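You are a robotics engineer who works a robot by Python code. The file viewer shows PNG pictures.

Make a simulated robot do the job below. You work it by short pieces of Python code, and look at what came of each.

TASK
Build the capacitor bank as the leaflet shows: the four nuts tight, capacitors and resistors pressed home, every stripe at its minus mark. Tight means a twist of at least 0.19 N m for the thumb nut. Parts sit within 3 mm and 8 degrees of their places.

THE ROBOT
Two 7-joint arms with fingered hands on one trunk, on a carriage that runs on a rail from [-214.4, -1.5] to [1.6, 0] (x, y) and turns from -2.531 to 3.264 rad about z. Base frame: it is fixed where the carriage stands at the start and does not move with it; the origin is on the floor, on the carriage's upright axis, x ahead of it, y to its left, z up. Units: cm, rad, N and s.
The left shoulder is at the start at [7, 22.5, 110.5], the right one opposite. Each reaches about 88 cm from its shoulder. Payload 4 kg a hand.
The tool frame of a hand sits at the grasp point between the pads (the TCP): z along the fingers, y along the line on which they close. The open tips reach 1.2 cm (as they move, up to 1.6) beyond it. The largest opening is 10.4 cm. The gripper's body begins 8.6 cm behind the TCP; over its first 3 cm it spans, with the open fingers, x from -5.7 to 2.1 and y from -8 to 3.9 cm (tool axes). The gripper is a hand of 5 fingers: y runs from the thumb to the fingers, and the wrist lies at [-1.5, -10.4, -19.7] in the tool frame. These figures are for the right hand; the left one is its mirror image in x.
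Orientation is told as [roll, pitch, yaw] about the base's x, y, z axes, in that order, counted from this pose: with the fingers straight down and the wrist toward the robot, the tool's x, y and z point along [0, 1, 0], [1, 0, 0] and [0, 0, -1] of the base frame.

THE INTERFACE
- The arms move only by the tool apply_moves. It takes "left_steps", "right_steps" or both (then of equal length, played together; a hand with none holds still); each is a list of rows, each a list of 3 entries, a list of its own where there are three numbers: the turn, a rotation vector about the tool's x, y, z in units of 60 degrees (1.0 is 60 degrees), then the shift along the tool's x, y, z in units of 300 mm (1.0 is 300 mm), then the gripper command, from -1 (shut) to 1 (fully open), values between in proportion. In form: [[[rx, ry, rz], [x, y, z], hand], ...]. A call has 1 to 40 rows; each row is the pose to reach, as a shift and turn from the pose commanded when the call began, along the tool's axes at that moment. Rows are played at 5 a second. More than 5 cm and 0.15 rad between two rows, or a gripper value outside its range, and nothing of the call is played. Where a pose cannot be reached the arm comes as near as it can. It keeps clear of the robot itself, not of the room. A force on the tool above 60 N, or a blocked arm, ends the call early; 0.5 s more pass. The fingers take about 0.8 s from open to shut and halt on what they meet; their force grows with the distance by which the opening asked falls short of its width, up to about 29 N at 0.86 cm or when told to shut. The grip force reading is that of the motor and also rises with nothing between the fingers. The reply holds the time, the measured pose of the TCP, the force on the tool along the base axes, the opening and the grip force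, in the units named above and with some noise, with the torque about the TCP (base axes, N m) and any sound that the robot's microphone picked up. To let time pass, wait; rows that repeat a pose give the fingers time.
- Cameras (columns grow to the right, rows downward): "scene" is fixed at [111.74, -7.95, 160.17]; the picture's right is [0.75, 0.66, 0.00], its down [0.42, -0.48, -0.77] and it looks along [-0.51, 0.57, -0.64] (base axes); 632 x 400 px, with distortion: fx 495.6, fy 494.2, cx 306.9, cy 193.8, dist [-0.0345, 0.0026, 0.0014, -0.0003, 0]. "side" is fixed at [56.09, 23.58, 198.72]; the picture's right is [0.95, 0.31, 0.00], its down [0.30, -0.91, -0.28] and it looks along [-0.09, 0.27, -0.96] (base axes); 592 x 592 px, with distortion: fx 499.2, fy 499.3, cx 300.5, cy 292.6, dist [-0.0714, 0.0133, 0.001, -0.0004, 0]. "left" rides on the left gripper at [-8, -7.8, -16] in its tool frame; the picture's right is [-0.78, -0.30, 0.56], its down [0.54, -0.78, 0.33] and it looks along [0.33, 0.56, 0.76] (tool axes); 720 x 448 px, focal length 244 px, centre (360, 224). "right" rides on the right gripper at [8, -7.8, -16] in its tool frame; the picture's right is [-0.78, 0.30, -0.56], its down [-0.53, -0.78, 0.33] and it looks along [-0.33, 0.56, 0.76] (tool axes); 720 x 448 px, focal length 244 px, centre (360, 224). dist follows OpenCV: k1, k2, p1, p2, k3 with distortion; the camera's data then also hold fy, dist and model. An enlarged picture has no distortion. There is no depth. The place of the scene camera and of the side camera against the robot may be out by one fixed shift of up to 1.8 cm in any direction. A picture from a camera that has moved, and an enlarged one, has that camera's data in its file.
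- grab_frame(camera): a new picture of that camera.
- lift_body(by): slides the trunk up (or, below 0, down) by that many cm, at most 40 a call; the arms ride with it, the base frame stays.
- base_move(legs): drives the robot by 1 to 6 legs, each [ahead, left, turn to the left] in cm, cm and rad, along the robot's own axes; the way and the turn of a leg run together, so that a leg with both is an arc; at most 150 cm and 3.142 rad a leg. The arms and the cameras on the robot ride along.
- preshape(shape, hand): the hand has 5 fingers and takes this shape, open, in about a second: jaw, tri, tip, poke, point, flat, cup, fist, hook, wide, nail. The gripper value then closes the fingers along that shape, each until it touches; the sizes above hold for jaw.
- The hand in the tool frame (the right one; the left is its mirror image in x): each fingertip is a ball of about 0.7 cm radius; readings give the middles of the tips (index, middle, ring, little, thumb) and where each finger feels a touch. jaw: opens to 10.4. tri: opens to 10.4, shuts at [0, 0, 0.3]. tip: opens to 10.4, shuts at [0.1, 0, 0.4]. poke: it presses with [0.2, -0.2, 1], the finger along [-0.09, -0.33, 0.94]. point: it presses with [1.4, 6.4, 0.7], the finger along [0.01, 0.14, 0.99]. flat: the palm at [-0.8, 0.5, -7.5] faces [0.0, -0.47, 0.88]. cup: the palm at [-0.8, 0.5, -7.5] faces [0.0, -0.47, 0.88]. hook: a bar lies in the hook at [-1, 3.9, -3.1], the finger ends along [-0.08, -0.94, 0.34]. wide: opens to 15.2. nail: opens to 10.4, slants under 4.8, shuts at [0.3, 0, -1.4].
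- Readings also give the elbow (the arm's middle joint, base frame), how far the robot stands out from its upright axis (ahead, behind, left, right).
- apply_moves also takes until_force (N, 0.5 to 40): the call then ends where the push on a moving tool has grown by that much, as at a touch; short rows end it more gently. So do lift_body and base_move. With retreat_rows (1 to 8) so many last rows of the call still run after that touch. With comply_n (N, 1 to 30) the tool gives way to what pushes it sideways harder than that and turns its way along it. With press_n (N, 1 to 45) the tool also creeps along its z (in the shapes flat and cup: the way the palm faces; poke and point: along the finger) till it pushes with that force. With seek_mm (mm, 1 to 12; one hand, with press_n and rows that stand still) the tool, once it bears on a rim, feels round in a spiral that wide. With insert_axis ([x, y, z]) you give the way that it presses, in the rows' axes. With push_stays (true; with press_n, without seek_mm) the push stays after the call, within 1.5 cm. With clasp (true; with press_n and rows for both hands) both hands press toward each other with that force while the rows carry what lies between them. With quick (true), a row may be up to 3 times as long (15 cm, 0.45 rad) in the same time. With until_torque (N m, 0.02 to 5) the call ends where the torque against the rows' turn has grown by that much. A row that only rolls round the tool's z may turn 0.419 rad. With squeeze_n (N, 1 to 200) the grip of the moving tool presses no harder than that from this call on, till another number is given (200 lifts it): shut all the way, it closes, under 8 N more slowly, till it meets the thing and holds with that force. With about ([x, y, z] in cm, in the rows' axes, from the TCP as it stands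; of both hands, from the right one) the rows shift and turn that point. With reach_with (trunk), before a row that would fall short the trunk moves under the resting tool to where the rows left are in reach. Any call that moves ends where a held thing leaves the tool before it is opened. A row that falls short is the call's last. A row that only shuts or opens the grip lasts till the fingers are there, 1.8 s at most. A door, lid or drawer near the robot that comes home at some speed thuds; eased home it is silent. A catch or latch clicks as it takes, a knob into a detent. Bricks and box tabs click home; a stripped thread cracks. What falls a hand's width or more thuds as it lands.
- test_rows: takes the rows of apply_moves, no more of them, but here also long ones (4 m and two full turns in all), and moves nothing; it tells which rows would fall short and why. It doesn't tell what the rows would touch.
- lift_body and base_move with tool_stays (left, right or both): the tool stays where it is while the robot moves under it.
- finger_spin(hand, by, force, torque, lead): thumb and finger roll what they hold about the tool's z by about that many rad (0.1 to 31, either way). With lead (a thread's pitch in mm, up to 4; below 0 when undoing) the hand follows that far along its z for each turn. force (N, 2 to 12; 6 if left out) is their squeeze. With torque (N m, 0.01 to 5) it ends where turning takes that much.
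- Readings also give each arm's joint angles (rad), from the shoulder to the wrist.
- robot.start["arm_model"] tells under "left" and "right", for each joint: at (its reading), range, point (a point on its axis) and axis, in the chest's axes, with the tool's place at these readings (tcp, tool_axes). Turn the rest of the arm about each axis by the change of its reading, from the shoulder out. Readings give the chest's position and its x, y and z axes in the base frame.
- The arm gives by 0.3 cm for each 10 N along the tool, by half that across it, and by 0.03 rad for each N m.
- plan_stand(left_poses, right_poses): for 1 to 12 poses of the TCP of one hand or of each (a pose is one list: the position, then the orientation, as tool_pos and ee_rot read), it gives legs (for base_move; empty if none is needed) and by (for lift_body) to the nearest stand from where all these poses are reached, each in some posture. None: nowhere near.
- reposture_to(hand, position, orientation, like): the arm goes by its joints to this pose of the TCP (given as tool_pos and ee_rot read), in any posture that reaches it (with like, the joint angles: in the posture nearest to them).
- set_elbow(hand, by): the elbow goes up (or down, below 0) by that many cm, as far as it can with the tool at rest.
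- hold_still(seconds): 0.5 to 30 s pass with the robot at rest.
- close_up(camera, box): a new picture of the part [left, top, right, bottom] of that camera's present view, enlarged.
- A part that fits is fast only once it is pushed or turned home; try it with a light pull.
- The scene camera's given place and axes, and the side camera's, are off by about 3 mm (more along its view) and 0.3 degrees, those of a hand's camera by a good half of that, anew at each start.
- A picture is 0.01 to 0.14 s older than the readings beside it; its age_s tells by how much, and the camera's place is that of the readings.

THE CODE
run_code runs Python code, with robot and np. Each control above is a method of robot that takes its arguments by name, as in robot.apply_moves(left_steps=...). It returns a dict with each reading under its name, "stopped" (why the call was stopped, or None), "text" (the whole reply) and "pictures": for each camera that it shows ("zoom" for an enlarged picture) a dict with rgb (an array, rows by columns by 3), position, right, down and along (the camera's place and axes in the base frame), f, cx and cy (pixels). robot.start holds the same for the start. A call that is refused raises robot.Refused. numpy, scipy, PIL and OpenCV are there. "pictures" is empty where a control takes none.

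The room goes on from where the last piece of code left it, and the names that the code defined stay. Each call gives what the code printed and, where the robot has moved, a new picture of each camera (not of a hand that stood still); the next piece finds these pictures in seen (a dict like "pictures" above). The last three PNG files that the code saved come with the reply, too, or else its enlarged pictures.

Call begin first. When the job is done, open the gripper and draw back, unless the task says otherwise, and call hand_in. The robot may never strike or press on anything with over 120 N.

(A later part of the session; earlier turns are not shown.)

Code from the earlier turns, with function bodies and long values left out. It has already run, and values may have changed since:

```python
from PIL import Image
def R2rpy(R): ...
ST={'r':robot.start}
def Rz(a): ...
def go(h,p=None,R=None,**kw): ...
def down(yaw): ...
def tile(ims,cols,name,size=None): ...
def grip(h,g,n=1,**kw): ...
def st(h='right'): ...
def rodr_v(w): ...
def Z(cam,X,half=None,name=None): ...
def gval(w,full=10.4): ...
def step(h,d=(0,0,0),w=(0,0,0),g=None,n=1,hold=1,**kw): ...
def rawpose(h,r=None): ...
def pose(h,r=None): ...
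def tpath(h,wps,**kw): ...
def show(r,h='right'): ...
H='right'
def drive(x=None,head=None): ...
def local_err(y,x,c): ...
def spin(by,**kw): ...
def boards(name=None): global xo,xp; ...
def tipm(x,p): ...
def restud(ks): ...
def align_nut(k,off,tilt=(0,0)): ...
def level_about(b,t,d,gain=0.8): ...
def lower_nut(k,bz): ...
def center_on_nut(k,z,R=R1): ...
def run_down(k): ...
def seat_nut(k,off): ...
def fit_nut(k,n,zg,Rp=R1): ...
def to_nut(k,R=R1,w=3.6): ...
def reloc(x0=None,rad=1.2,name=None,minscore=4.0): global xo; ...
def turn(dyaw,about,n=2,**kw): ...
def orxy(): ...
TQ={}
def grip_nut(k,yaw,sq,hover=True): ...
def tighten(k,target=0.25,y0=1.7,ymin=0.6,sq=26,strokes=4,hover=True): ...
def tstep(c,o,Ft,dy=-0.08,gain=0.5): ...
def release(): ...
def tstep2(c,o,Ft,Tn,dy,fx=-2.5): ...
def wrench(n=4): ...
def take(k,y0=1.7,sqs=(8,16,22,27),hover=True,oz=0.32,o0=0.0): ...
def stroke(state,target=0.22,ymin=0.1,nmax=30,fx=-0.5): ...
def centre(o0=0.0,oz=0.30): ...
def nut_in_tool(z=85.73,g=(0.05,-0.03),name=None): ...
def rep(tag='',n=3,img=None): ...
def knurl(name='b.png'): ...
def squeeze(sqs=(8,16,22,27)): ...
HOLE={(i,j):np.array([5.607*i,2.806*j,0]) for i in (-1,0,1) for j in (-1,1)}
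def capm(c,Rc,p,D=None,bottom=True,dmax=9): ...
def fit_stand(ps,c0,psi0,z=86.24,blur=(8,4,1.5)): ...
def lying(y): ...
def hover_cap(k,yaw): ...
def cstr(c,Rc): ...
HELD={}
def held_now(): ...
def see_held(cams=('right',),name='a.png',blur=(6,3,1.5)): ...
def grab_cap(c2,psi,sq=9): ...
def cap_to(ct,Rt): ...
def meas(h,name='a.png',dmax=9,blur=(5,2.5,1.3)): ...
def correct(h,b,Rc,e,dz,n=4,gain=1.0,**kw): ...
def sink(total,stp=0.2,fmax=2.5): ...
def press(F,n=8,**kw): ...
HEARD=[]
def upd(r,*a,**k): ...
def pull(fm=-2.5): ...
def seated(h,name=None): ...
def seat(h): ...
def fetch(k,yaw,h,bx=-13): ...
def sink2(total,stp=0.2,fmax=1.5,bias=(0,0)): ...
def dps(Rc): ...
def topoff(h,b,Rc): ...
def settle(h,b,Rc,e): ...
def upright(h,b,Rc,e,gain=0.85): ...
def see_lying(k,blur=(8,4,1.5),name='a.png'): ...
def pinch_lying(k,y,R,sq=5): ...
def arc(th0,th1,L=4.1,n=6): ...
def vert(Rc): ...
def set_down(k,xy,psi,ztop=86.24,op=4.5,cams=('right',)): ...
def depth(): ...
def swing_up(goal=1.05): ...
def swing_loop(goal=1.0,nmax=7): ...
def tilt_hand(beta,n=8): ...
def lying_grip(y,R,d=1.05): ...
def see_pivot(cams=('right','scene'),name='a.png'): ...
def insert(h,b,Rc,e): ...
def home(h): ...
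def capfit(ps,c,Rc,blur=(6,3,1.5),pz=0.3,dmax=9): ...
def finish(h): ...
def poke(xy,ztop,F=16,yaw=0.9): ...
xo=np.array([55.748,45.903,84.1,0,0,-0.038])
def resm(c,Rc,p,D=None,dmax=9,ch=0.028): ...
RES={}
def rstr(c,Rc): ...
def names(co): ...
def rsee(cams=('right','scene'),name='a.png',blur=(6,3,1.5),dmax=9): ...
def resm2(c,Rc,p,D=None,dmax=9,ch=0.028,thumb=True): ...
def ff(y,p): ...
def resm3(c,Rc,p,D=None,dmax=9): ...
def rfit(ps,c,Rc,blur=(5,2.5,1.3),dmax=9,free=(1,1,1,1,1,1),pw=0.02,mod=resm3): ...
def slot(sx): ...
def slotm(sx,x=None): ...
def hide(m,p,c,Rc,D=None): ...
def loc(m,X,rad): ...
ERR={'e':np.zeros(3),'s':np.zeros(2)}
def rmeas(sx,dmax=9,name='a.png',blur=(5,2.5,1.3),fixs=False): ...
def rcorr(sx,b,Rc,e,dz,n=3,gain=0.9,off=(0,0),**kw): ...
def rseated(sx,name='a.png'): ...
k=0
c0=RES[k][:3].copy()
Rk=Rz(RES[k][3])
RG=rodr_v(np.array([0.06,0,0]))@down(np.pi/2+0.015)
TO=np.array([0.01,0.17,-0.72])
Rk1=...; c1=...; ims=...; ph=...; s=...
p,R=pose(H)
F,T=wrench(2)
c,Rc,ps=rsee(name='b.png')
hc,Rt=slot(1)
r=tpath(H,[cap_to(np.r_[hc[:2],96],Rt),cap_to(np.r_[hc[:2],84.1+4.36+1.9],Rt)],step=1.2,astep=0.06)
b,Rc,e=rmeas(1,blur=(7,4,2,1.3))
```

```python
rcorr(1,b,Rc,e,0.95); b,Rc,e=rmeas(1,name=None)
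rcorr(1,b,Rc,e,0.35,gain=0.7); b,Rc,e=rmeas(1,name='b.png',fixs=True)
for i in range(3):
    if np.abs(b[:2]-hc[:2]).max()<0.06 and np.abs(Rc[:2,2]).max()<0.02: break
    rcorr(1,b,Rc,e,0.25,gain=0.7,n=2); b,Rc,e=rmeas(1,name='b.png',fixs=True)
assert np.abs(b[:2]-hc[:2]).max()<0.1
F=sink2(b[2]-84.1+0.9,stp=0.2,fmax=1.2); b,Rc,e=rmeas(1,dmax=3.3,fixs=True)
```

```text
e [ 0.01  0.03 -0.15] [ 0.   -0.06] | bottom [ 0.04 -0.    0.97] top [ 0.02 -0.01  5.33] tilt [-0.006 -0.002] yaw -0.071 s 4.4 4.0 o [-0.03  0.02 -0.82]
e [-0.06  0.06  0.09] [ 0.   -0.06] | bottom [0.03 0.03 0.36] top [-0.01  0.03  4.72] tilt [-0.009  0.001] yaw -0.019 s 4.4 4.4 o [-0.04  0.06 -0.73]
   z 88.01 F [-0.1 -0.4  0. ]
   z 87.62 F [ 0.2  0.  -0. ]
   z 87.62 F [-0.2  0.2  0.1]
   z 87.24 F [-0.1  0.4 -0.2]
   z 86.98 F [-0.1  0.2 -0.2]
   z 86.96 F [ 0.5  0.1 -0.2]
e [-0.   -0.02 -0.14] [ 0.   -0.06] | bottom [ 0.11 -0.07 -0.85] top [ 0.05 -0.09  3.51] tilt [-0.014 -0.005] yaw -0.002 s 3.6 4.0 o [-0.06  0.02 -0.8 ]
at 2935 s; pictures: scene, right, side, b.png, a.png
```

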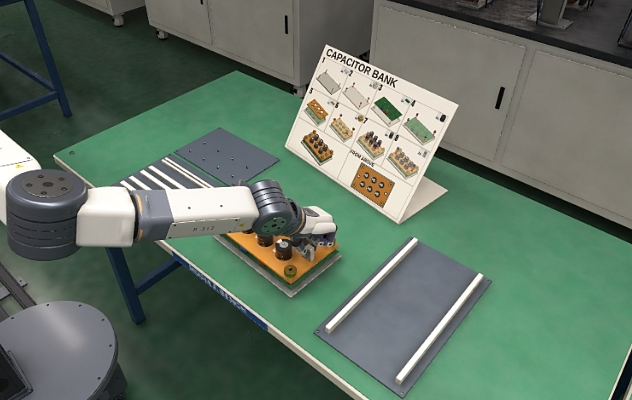

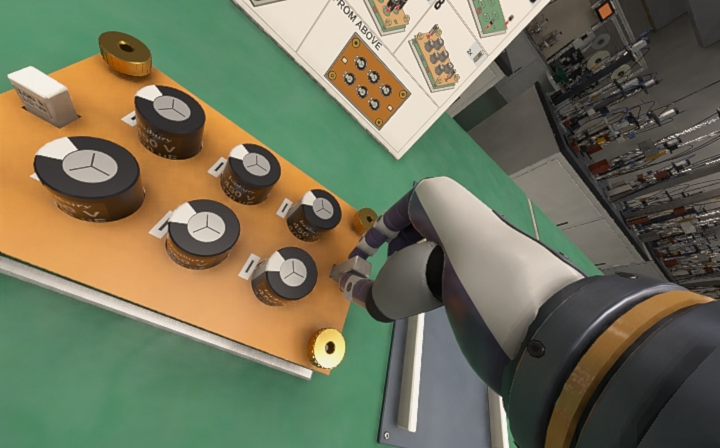

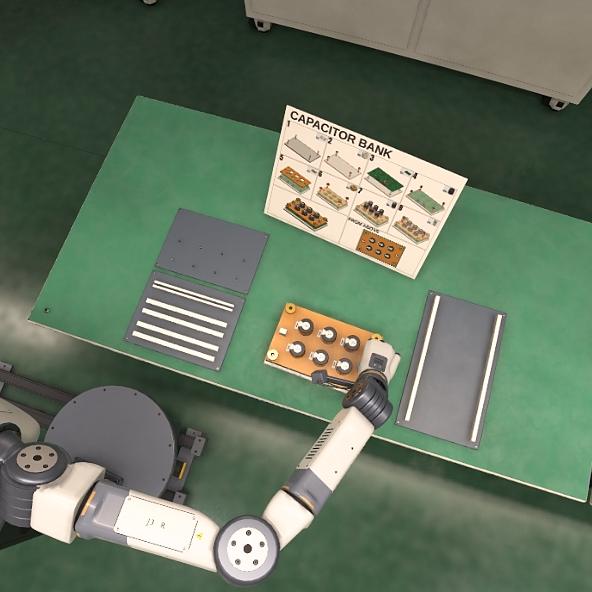

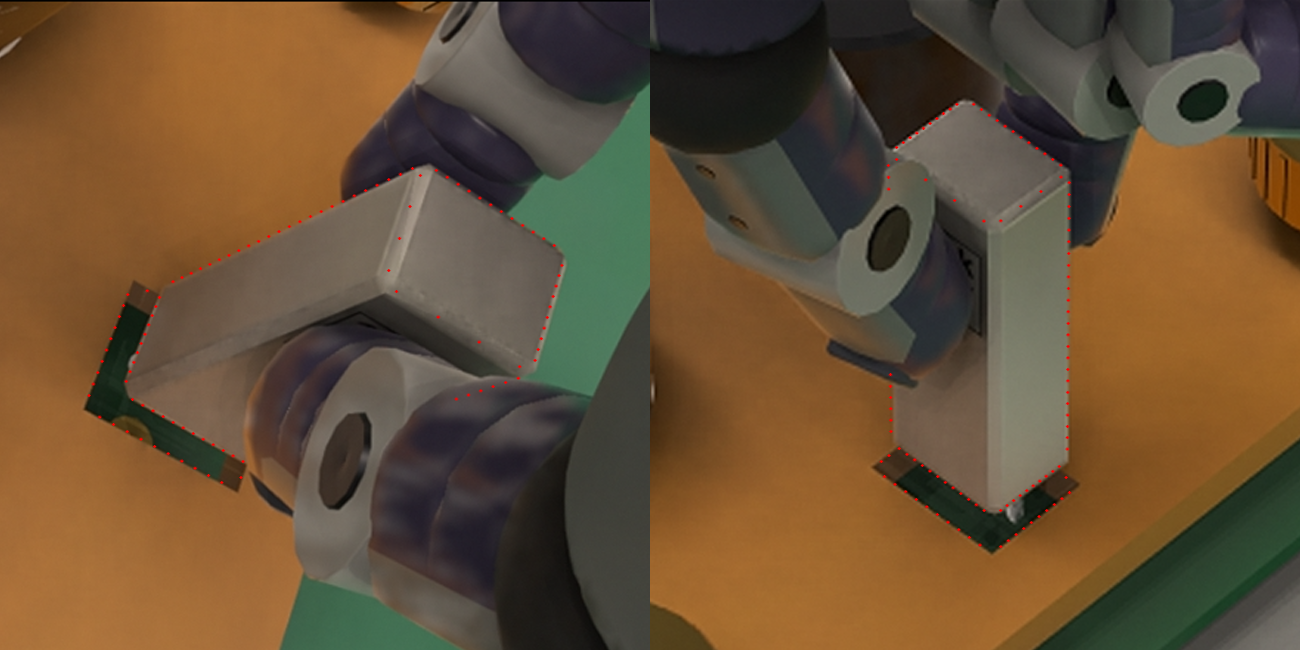

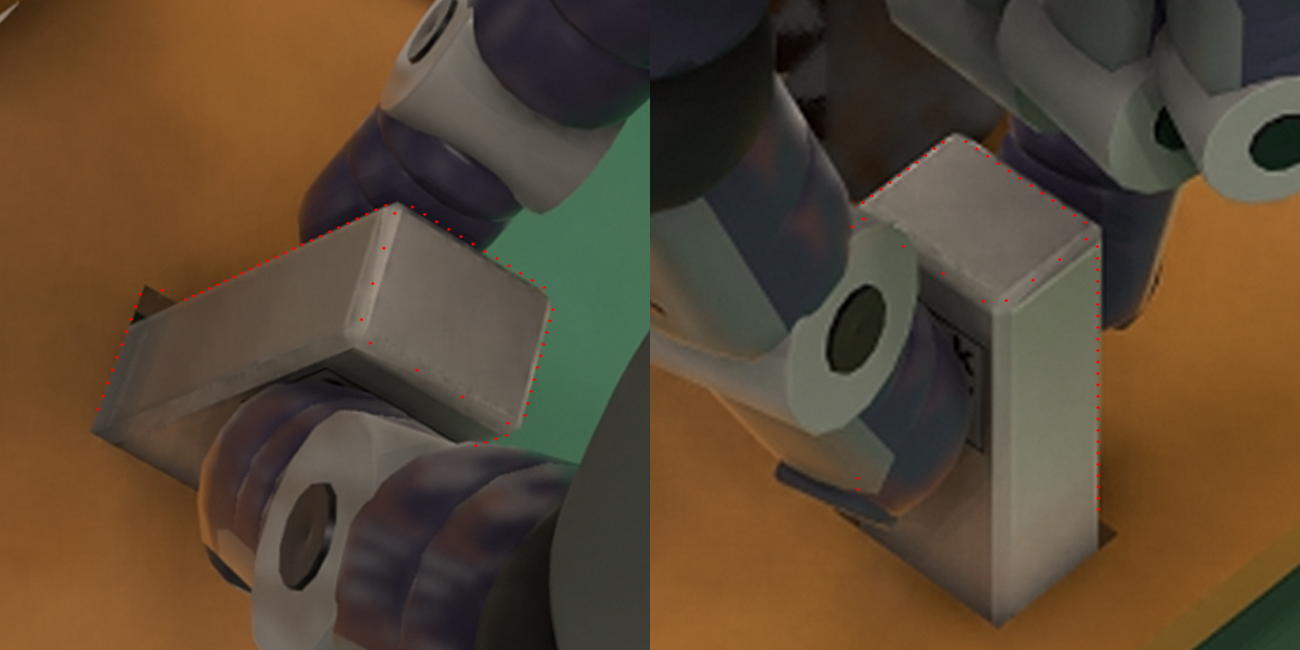

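```python
F=sink2(1.1,stp=0.15,fmax=1.3,bias=(0,0.01)); b,Rc,e=rmeas(1,dmax=2.7,fixs=True,blur=(4,2,1.3))
```

```text
z 86.93 F [ 0.1  0.3 -0.1]
   z 86.68 F [-0.   0.  -0.3]
   z 86.67 F [-0.1  0.  -0.1]
   z 86.36 F [0.  0.3 1.3]
   z 86.35 F [-0.1  0.3  1.2]
   z 86.10 F [-0.1  0.4  2.6]
e [0.02 0.12 0.08] [ 0.   -0.06] | bottom [ 0.13 -0.02 -1.46] top [ 0.06 -0.16  2.9 ] tilt [-0.016 -0.033] yaw 0.021 s 3.6 4.2 o [-0.07 -0.   -0.82]
at 2942 s; pictures: scene, right, side, a.png
```

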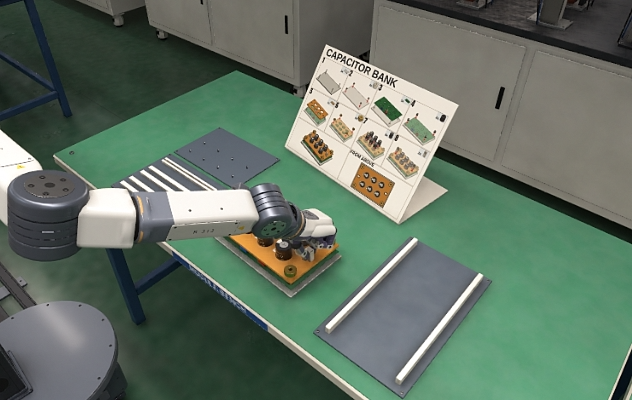

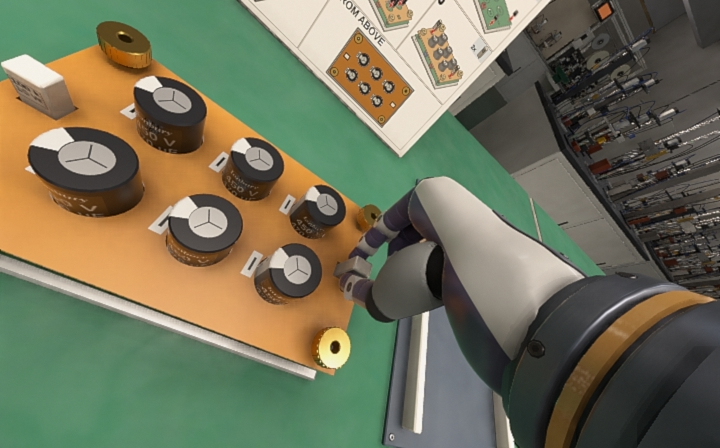

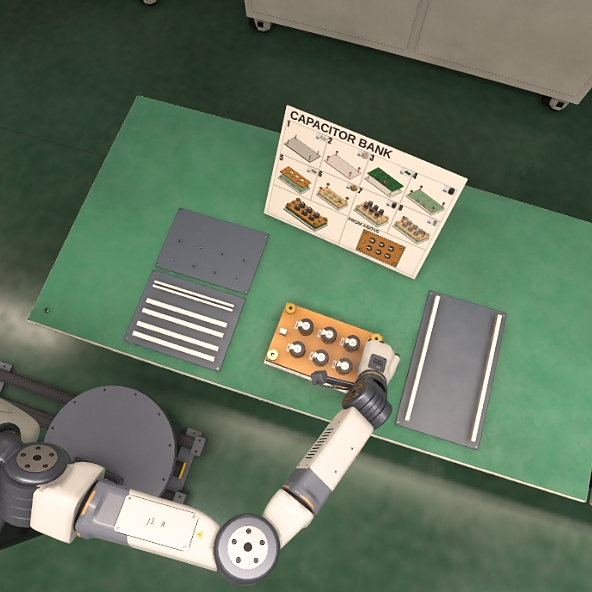

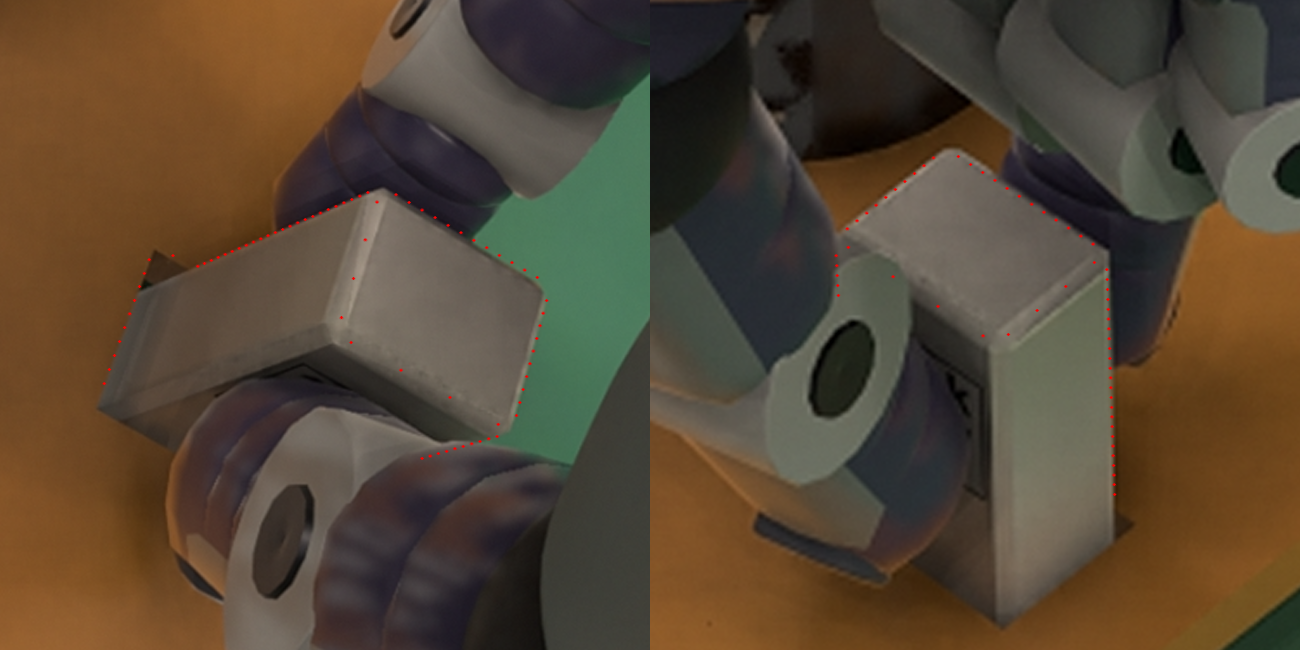

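```python
r=grip(H,-1,n=4,squeeze_n=18); show(r)
nH=len(HEARD); z0=rawpose(H)[0][2]
ax=(pose(H)[1].T@[0,0,-1.]).tolist()
r=press(13,n=18,insert_axis=ax); print('dz',rawpose(H)[0][2]-z0,HEARD[nH:],r['right_contact_force'])
b,Rc,e=rmeas(1,dmax=2.2,fixs=True,blur=(5,2.5,1.3))
```

```text
t=2942.6 right p=[65.92 45.3  86.1 ] rpy=[-0.019 -0.046  1.518] F=[-0.07, 0.02, 3.02] T=[0.02, -0.01, 0.02] w=0.73 gf=17.5
   right_touch: [[0.13, 0.47, 0.41], -, -, -, [-0.05, -0.74, 0.25]]
   >> 2946.4 heard: snap
t=2946.4 right p=[65.97 45.46 85.61] rpy=[-0.02  -0.052  1.516] F=[-0.83, -0.24, 10.4] T=[0.0, 0.09, -0.01] w=0.75 gf=17.9
   heard: snap | right_touch: [[0.12, 0.55, 0.44], -, -, -, [-0.01, -0.67, 0.33]]
dz -0.4899999999999949 [(2946.4, 'heard: snap')] [-1.9, -0.4, 12.0]
e [-0.03  0.03 -0.08] [ 0.   -0.06] | bottom [ 0.11  0.03 -2.  ] top [ 0.07 -0.01  2.36] tilt [-0.01  -0.009] yaw 0.000 s 3.3 4.2 o [-0.08  0.08 -0.92]
at 2947 s; pictures: scene, right, side, a.png
```

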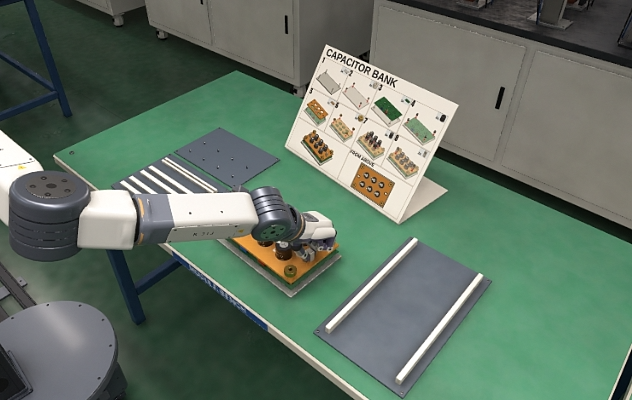

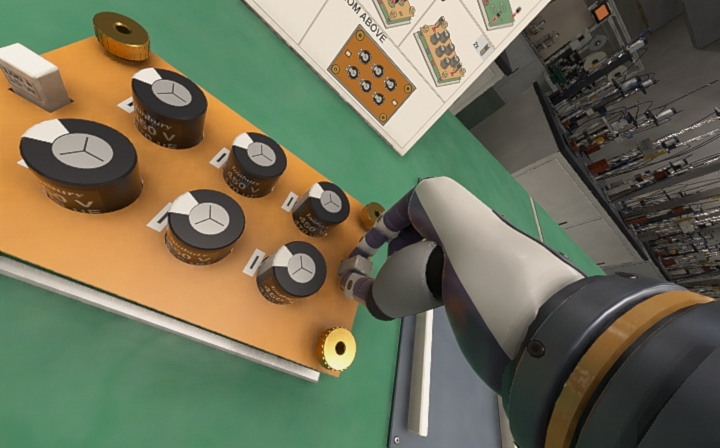

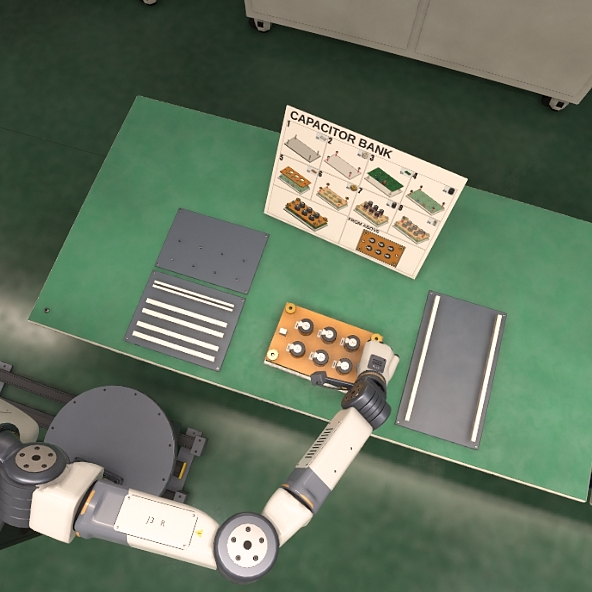

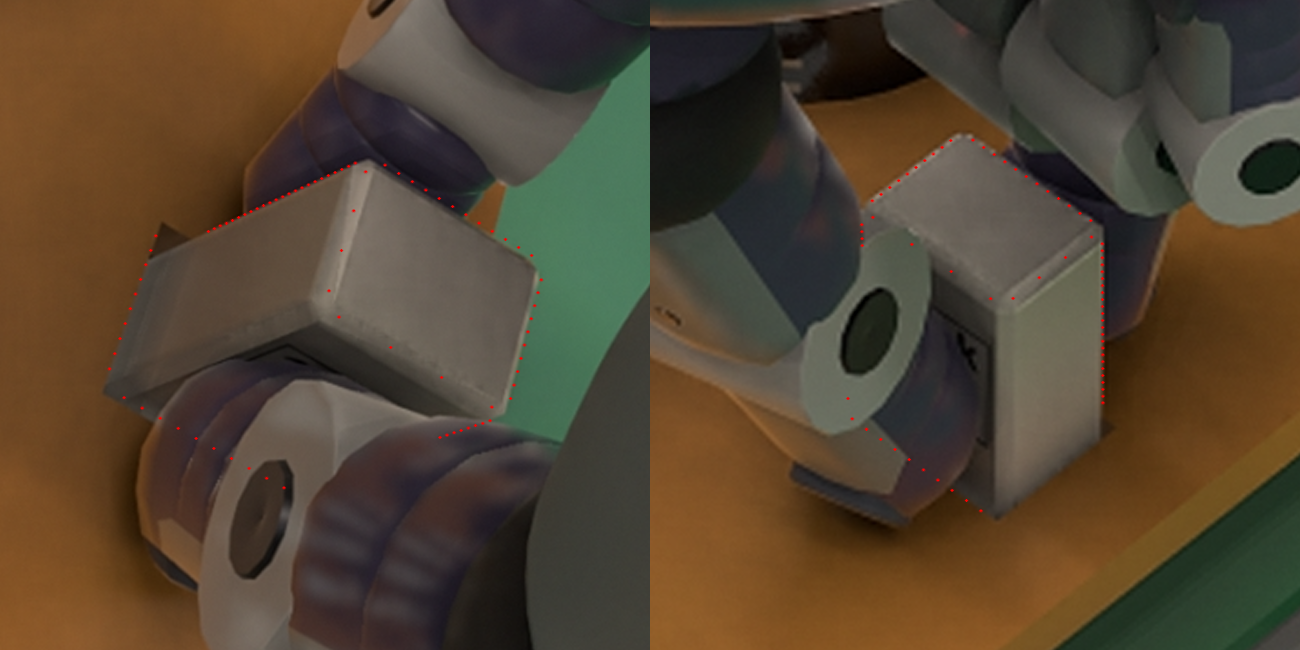

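```python
F=pull(-1.5); b,Rc,e=rmeas(1,dmax=2.2,fixs=True,name=None); step(H,[0,0,-0.25],hold=2); print(wrench(2)[0].round(1))
r=grip(H,gval(2.8),n=5); show(r); step(H,[0,0,1.5],n=4); step(H,[0,0,10],n=8)
tpath(H,[([52,48,100],down(1.3))],quiet=True); drive(-30,1.5); reloc(rad=0.3,minscore=3)
rseated(-1,'a.png'); rseated(1,'b.png')
for h_ in HOLE: 
    try: seated(h_,None)
    except Exception as ex: seated(h_,'x.png')
qa=Z('scene',xo[:3],62); qb=Z('side',xo[:3],60)
tile([qa['rgb'],qb['rgb']],2,'c.png')
ia=Image.open('a.png') if 'Image' in globals() else None
```

```text
pull 11 [-0.3  0.1 -1.6]
e [0.   0.05 0.03] [ 0.   -0.06] | bottom [ 0.1   0.01 -2.  ] top [ 0.08 -0.01  2.36] tilt [-0.005 -0.004] yaw 0.024 s 3.6 4.1 o [-0.08  0.06 -0.82]
[ 0.2 -0.4  3. ]
t=2960.1 right p=[65.9  45.41 85.51] rpy=[-0.018 -0.044  1.516] F=[-0.16, -0.37, 2.47] T=[-0.06, 0.01, -0.01] w=2.88 gf=0.0
base [-30.04  -0.3    1.5 ] None
holder [55.743 45.908 -0.038] 5.42
seated top [ 0.08 -0.02  2.3 ] z 86.40 tilt [-0.013  0.016] yaw -0.003 4.1
seated top [ 0.12 -0.02  2.35] z 86.45 tilt [-0.013  0.015] yaw -0.008 4.2
(-1, -1) top off [0.03 0.02 2.91] z 87.01 tilt [0.003 0.01 ] dpsi -0.004 6.0
(-1, 1) top off [0.01 0.01 2.93] z 87.03 tilt [0.001 0.01 ] dpsi -0.005 6.0
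(0, -1) top off [0.03 0.03 2.93] z 87.03 tilt [-0.004  0.017] dpsi -0.006 5.9
(0, 1) top off [0.02 0.02 2.96] z 87.06 tilt [-0.008  0.015] dpsi -0.012 5.8
(1, -1) top off [0.07 0.04 2.91] z 87.01 tilt [0.011 0.012] dpsi -0.000 5.9
(1, 1) top off [0.04 0.03 2.94] z 87.04 tilt [0.008 0.012] dpsi -0.003 5.8
at 2968 s; pictures: scene, right, left, side, a.png, b.png, c.png
```

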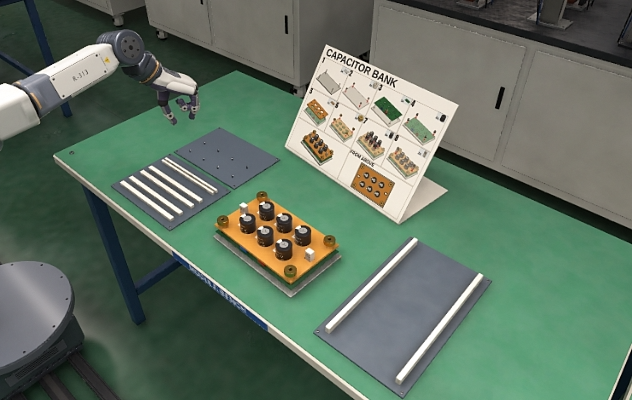

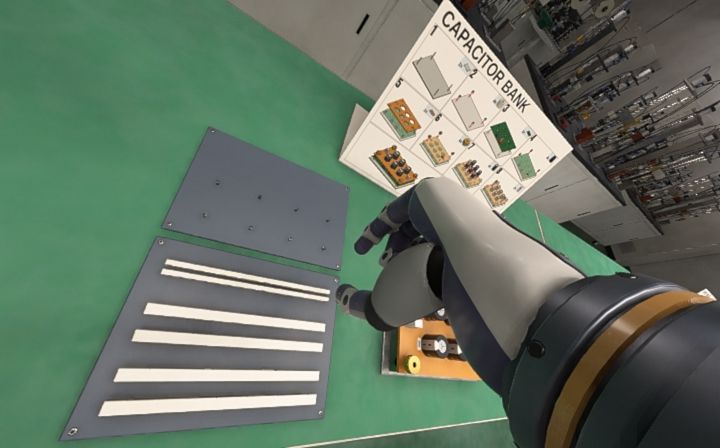

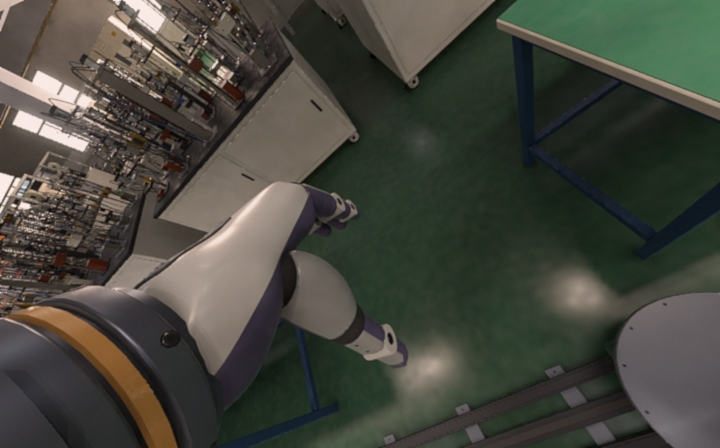

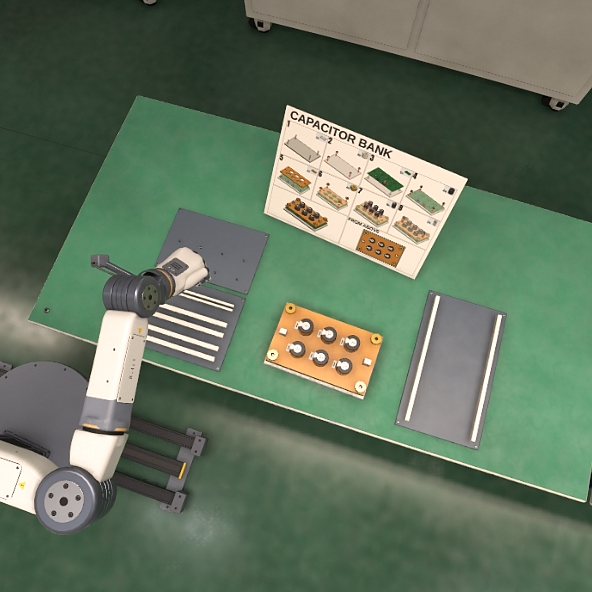

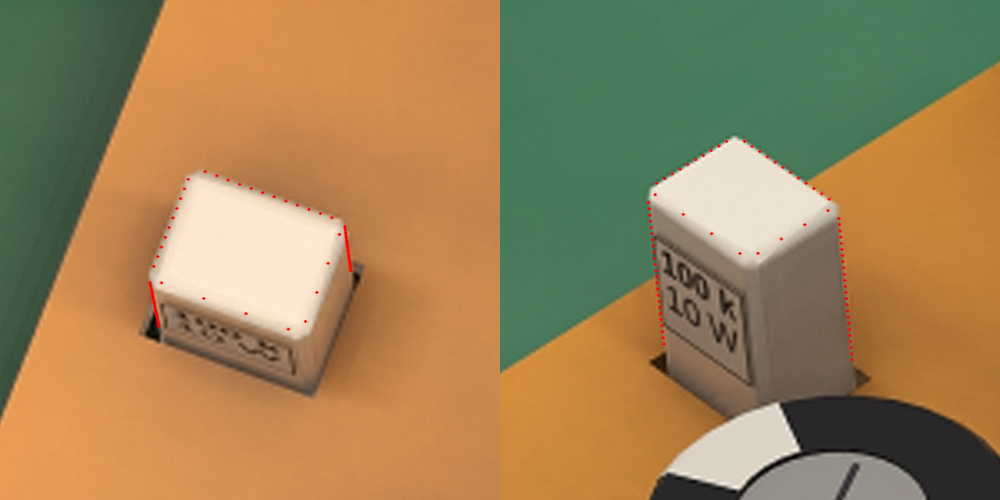

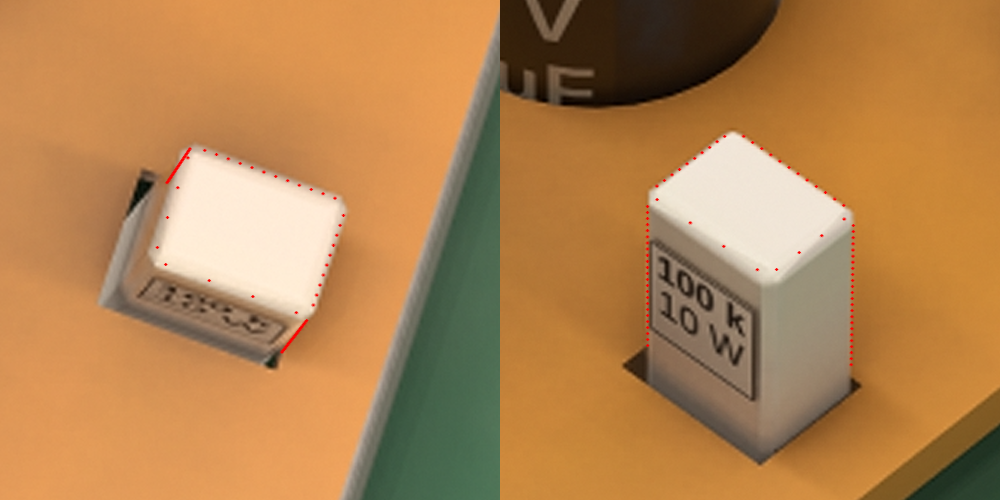

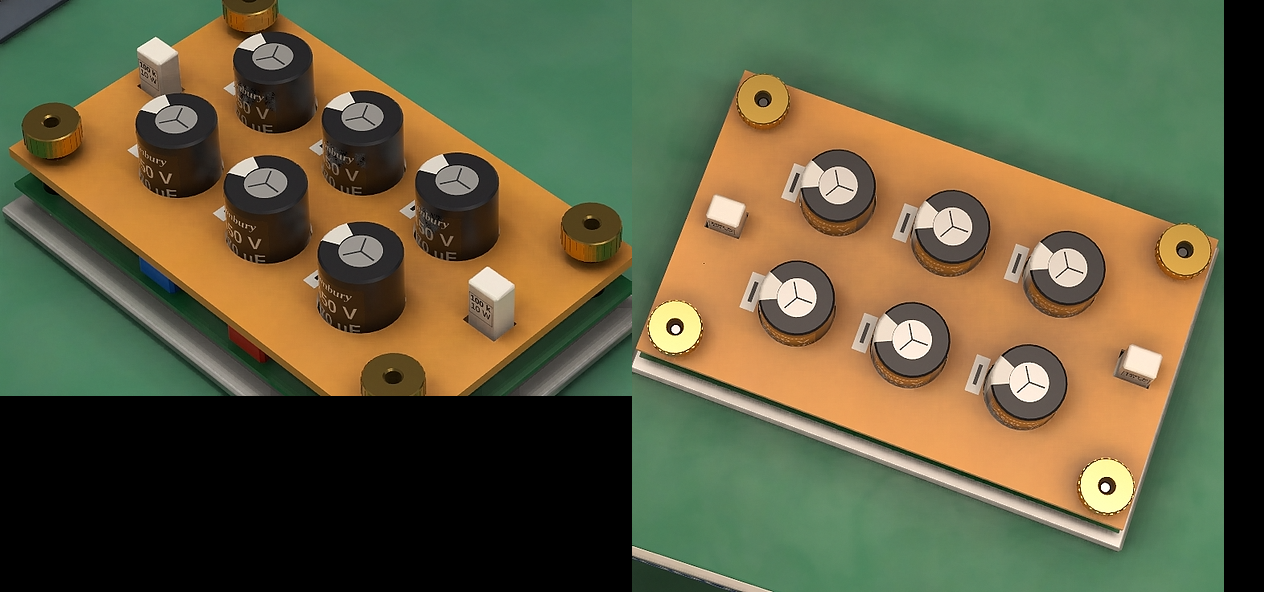

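```python
r=tpath(H,[([22,42,108],down(1.3))],g=1.0); 
r=robot.hold_still(seconds=3); upd(r); show(r)
A_=robot.close_up(camera='side',box=[275,185,420,275])['pictures']['zoom']['rgb']
B_=robot.close_up(camera='side',box=[255,290,395,410])['pictures']['zoom']['rgb']
C_=robot.close_up(camera='scene',box=[205,185,350,300])['pictures']['zoom']['rgb']
D_=robot.close_up(camera='scene',box=[290,120,435,215])['pictures']['zoom']['rgb']
tile([A_,B_,D_,C_],2,'a.png'); print(HEARD); print(TQ if len(str(TQ))<900 else str(TQ)[-900:])
```

```text
t=2969.6 right p=[ 22.16  42.03 108.  ] rpy=[0.002 0.007 1.298] F=[0.2, -0.3, 0.0] T=[-0.02, 0.0, 0.02] w=9.82 gf=0.1
t=2972.6 right p=[ 22.17  42.04 108.  ] rpy=[0.002 0.007 1.298] F=[-0.09, 0.15, -0.08] T=[0.03, 0.0, -0.01] w=9.82 gf=0.1
[(2187.5, 'heard: snap'), (2318.0, 'heard: snap'), (2593.2, 'heard: snap'), (2702.9, 'heard: snap'), (2793.2, 'heard: snap'), (2878.6, 'heard: snap'), (2946.4, 'heard: snap')]
{'BL': np.float64(0.23953045709248988), 'FL': np.float64(0.23324507879154105), 'FR': np.float64(0.23160747170741774), 'BR': np.float64(0.2477558652688423)}
at 2973 s; pictures: scene, right, side, a.png
```

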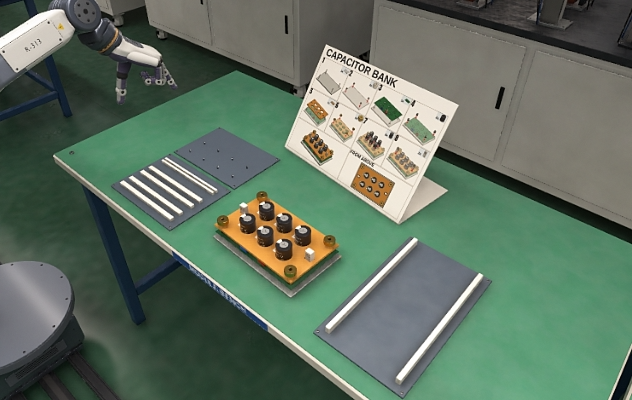

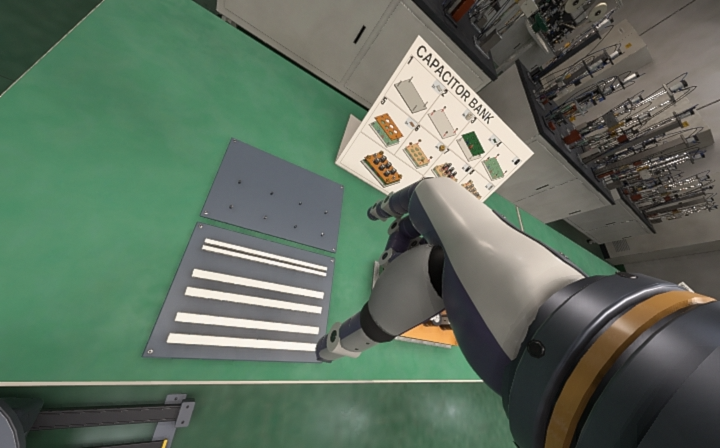

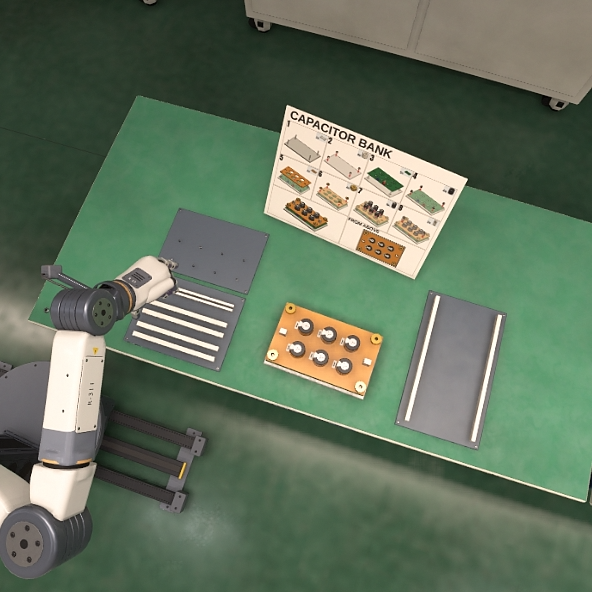

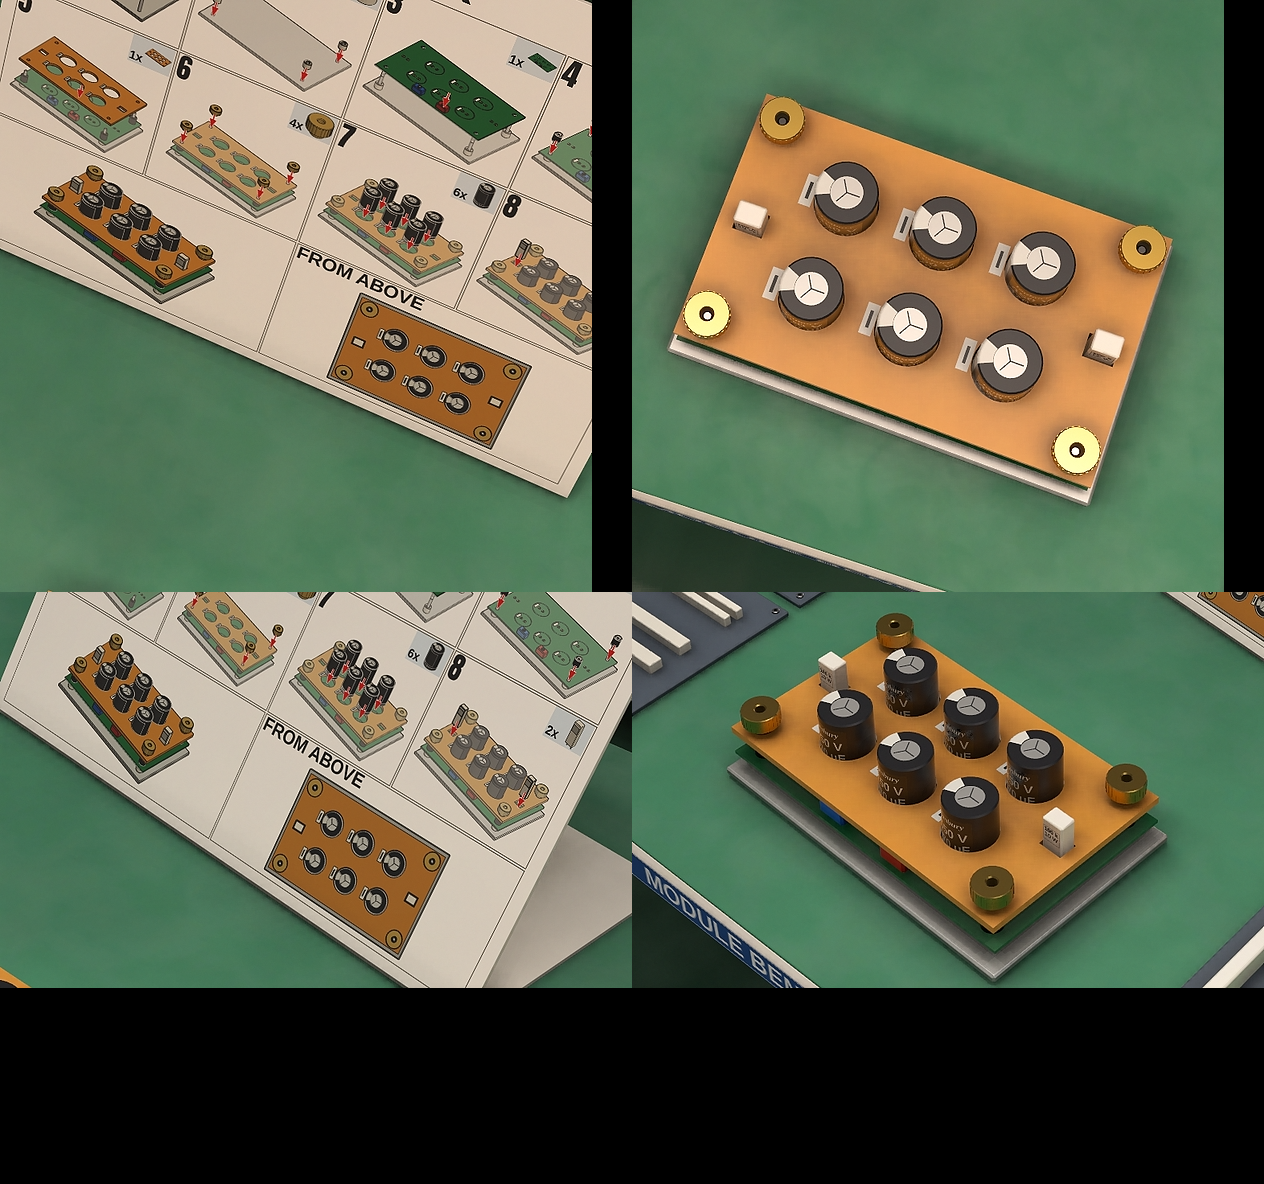

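Request:
hand_in()

```text
Handed in.
```

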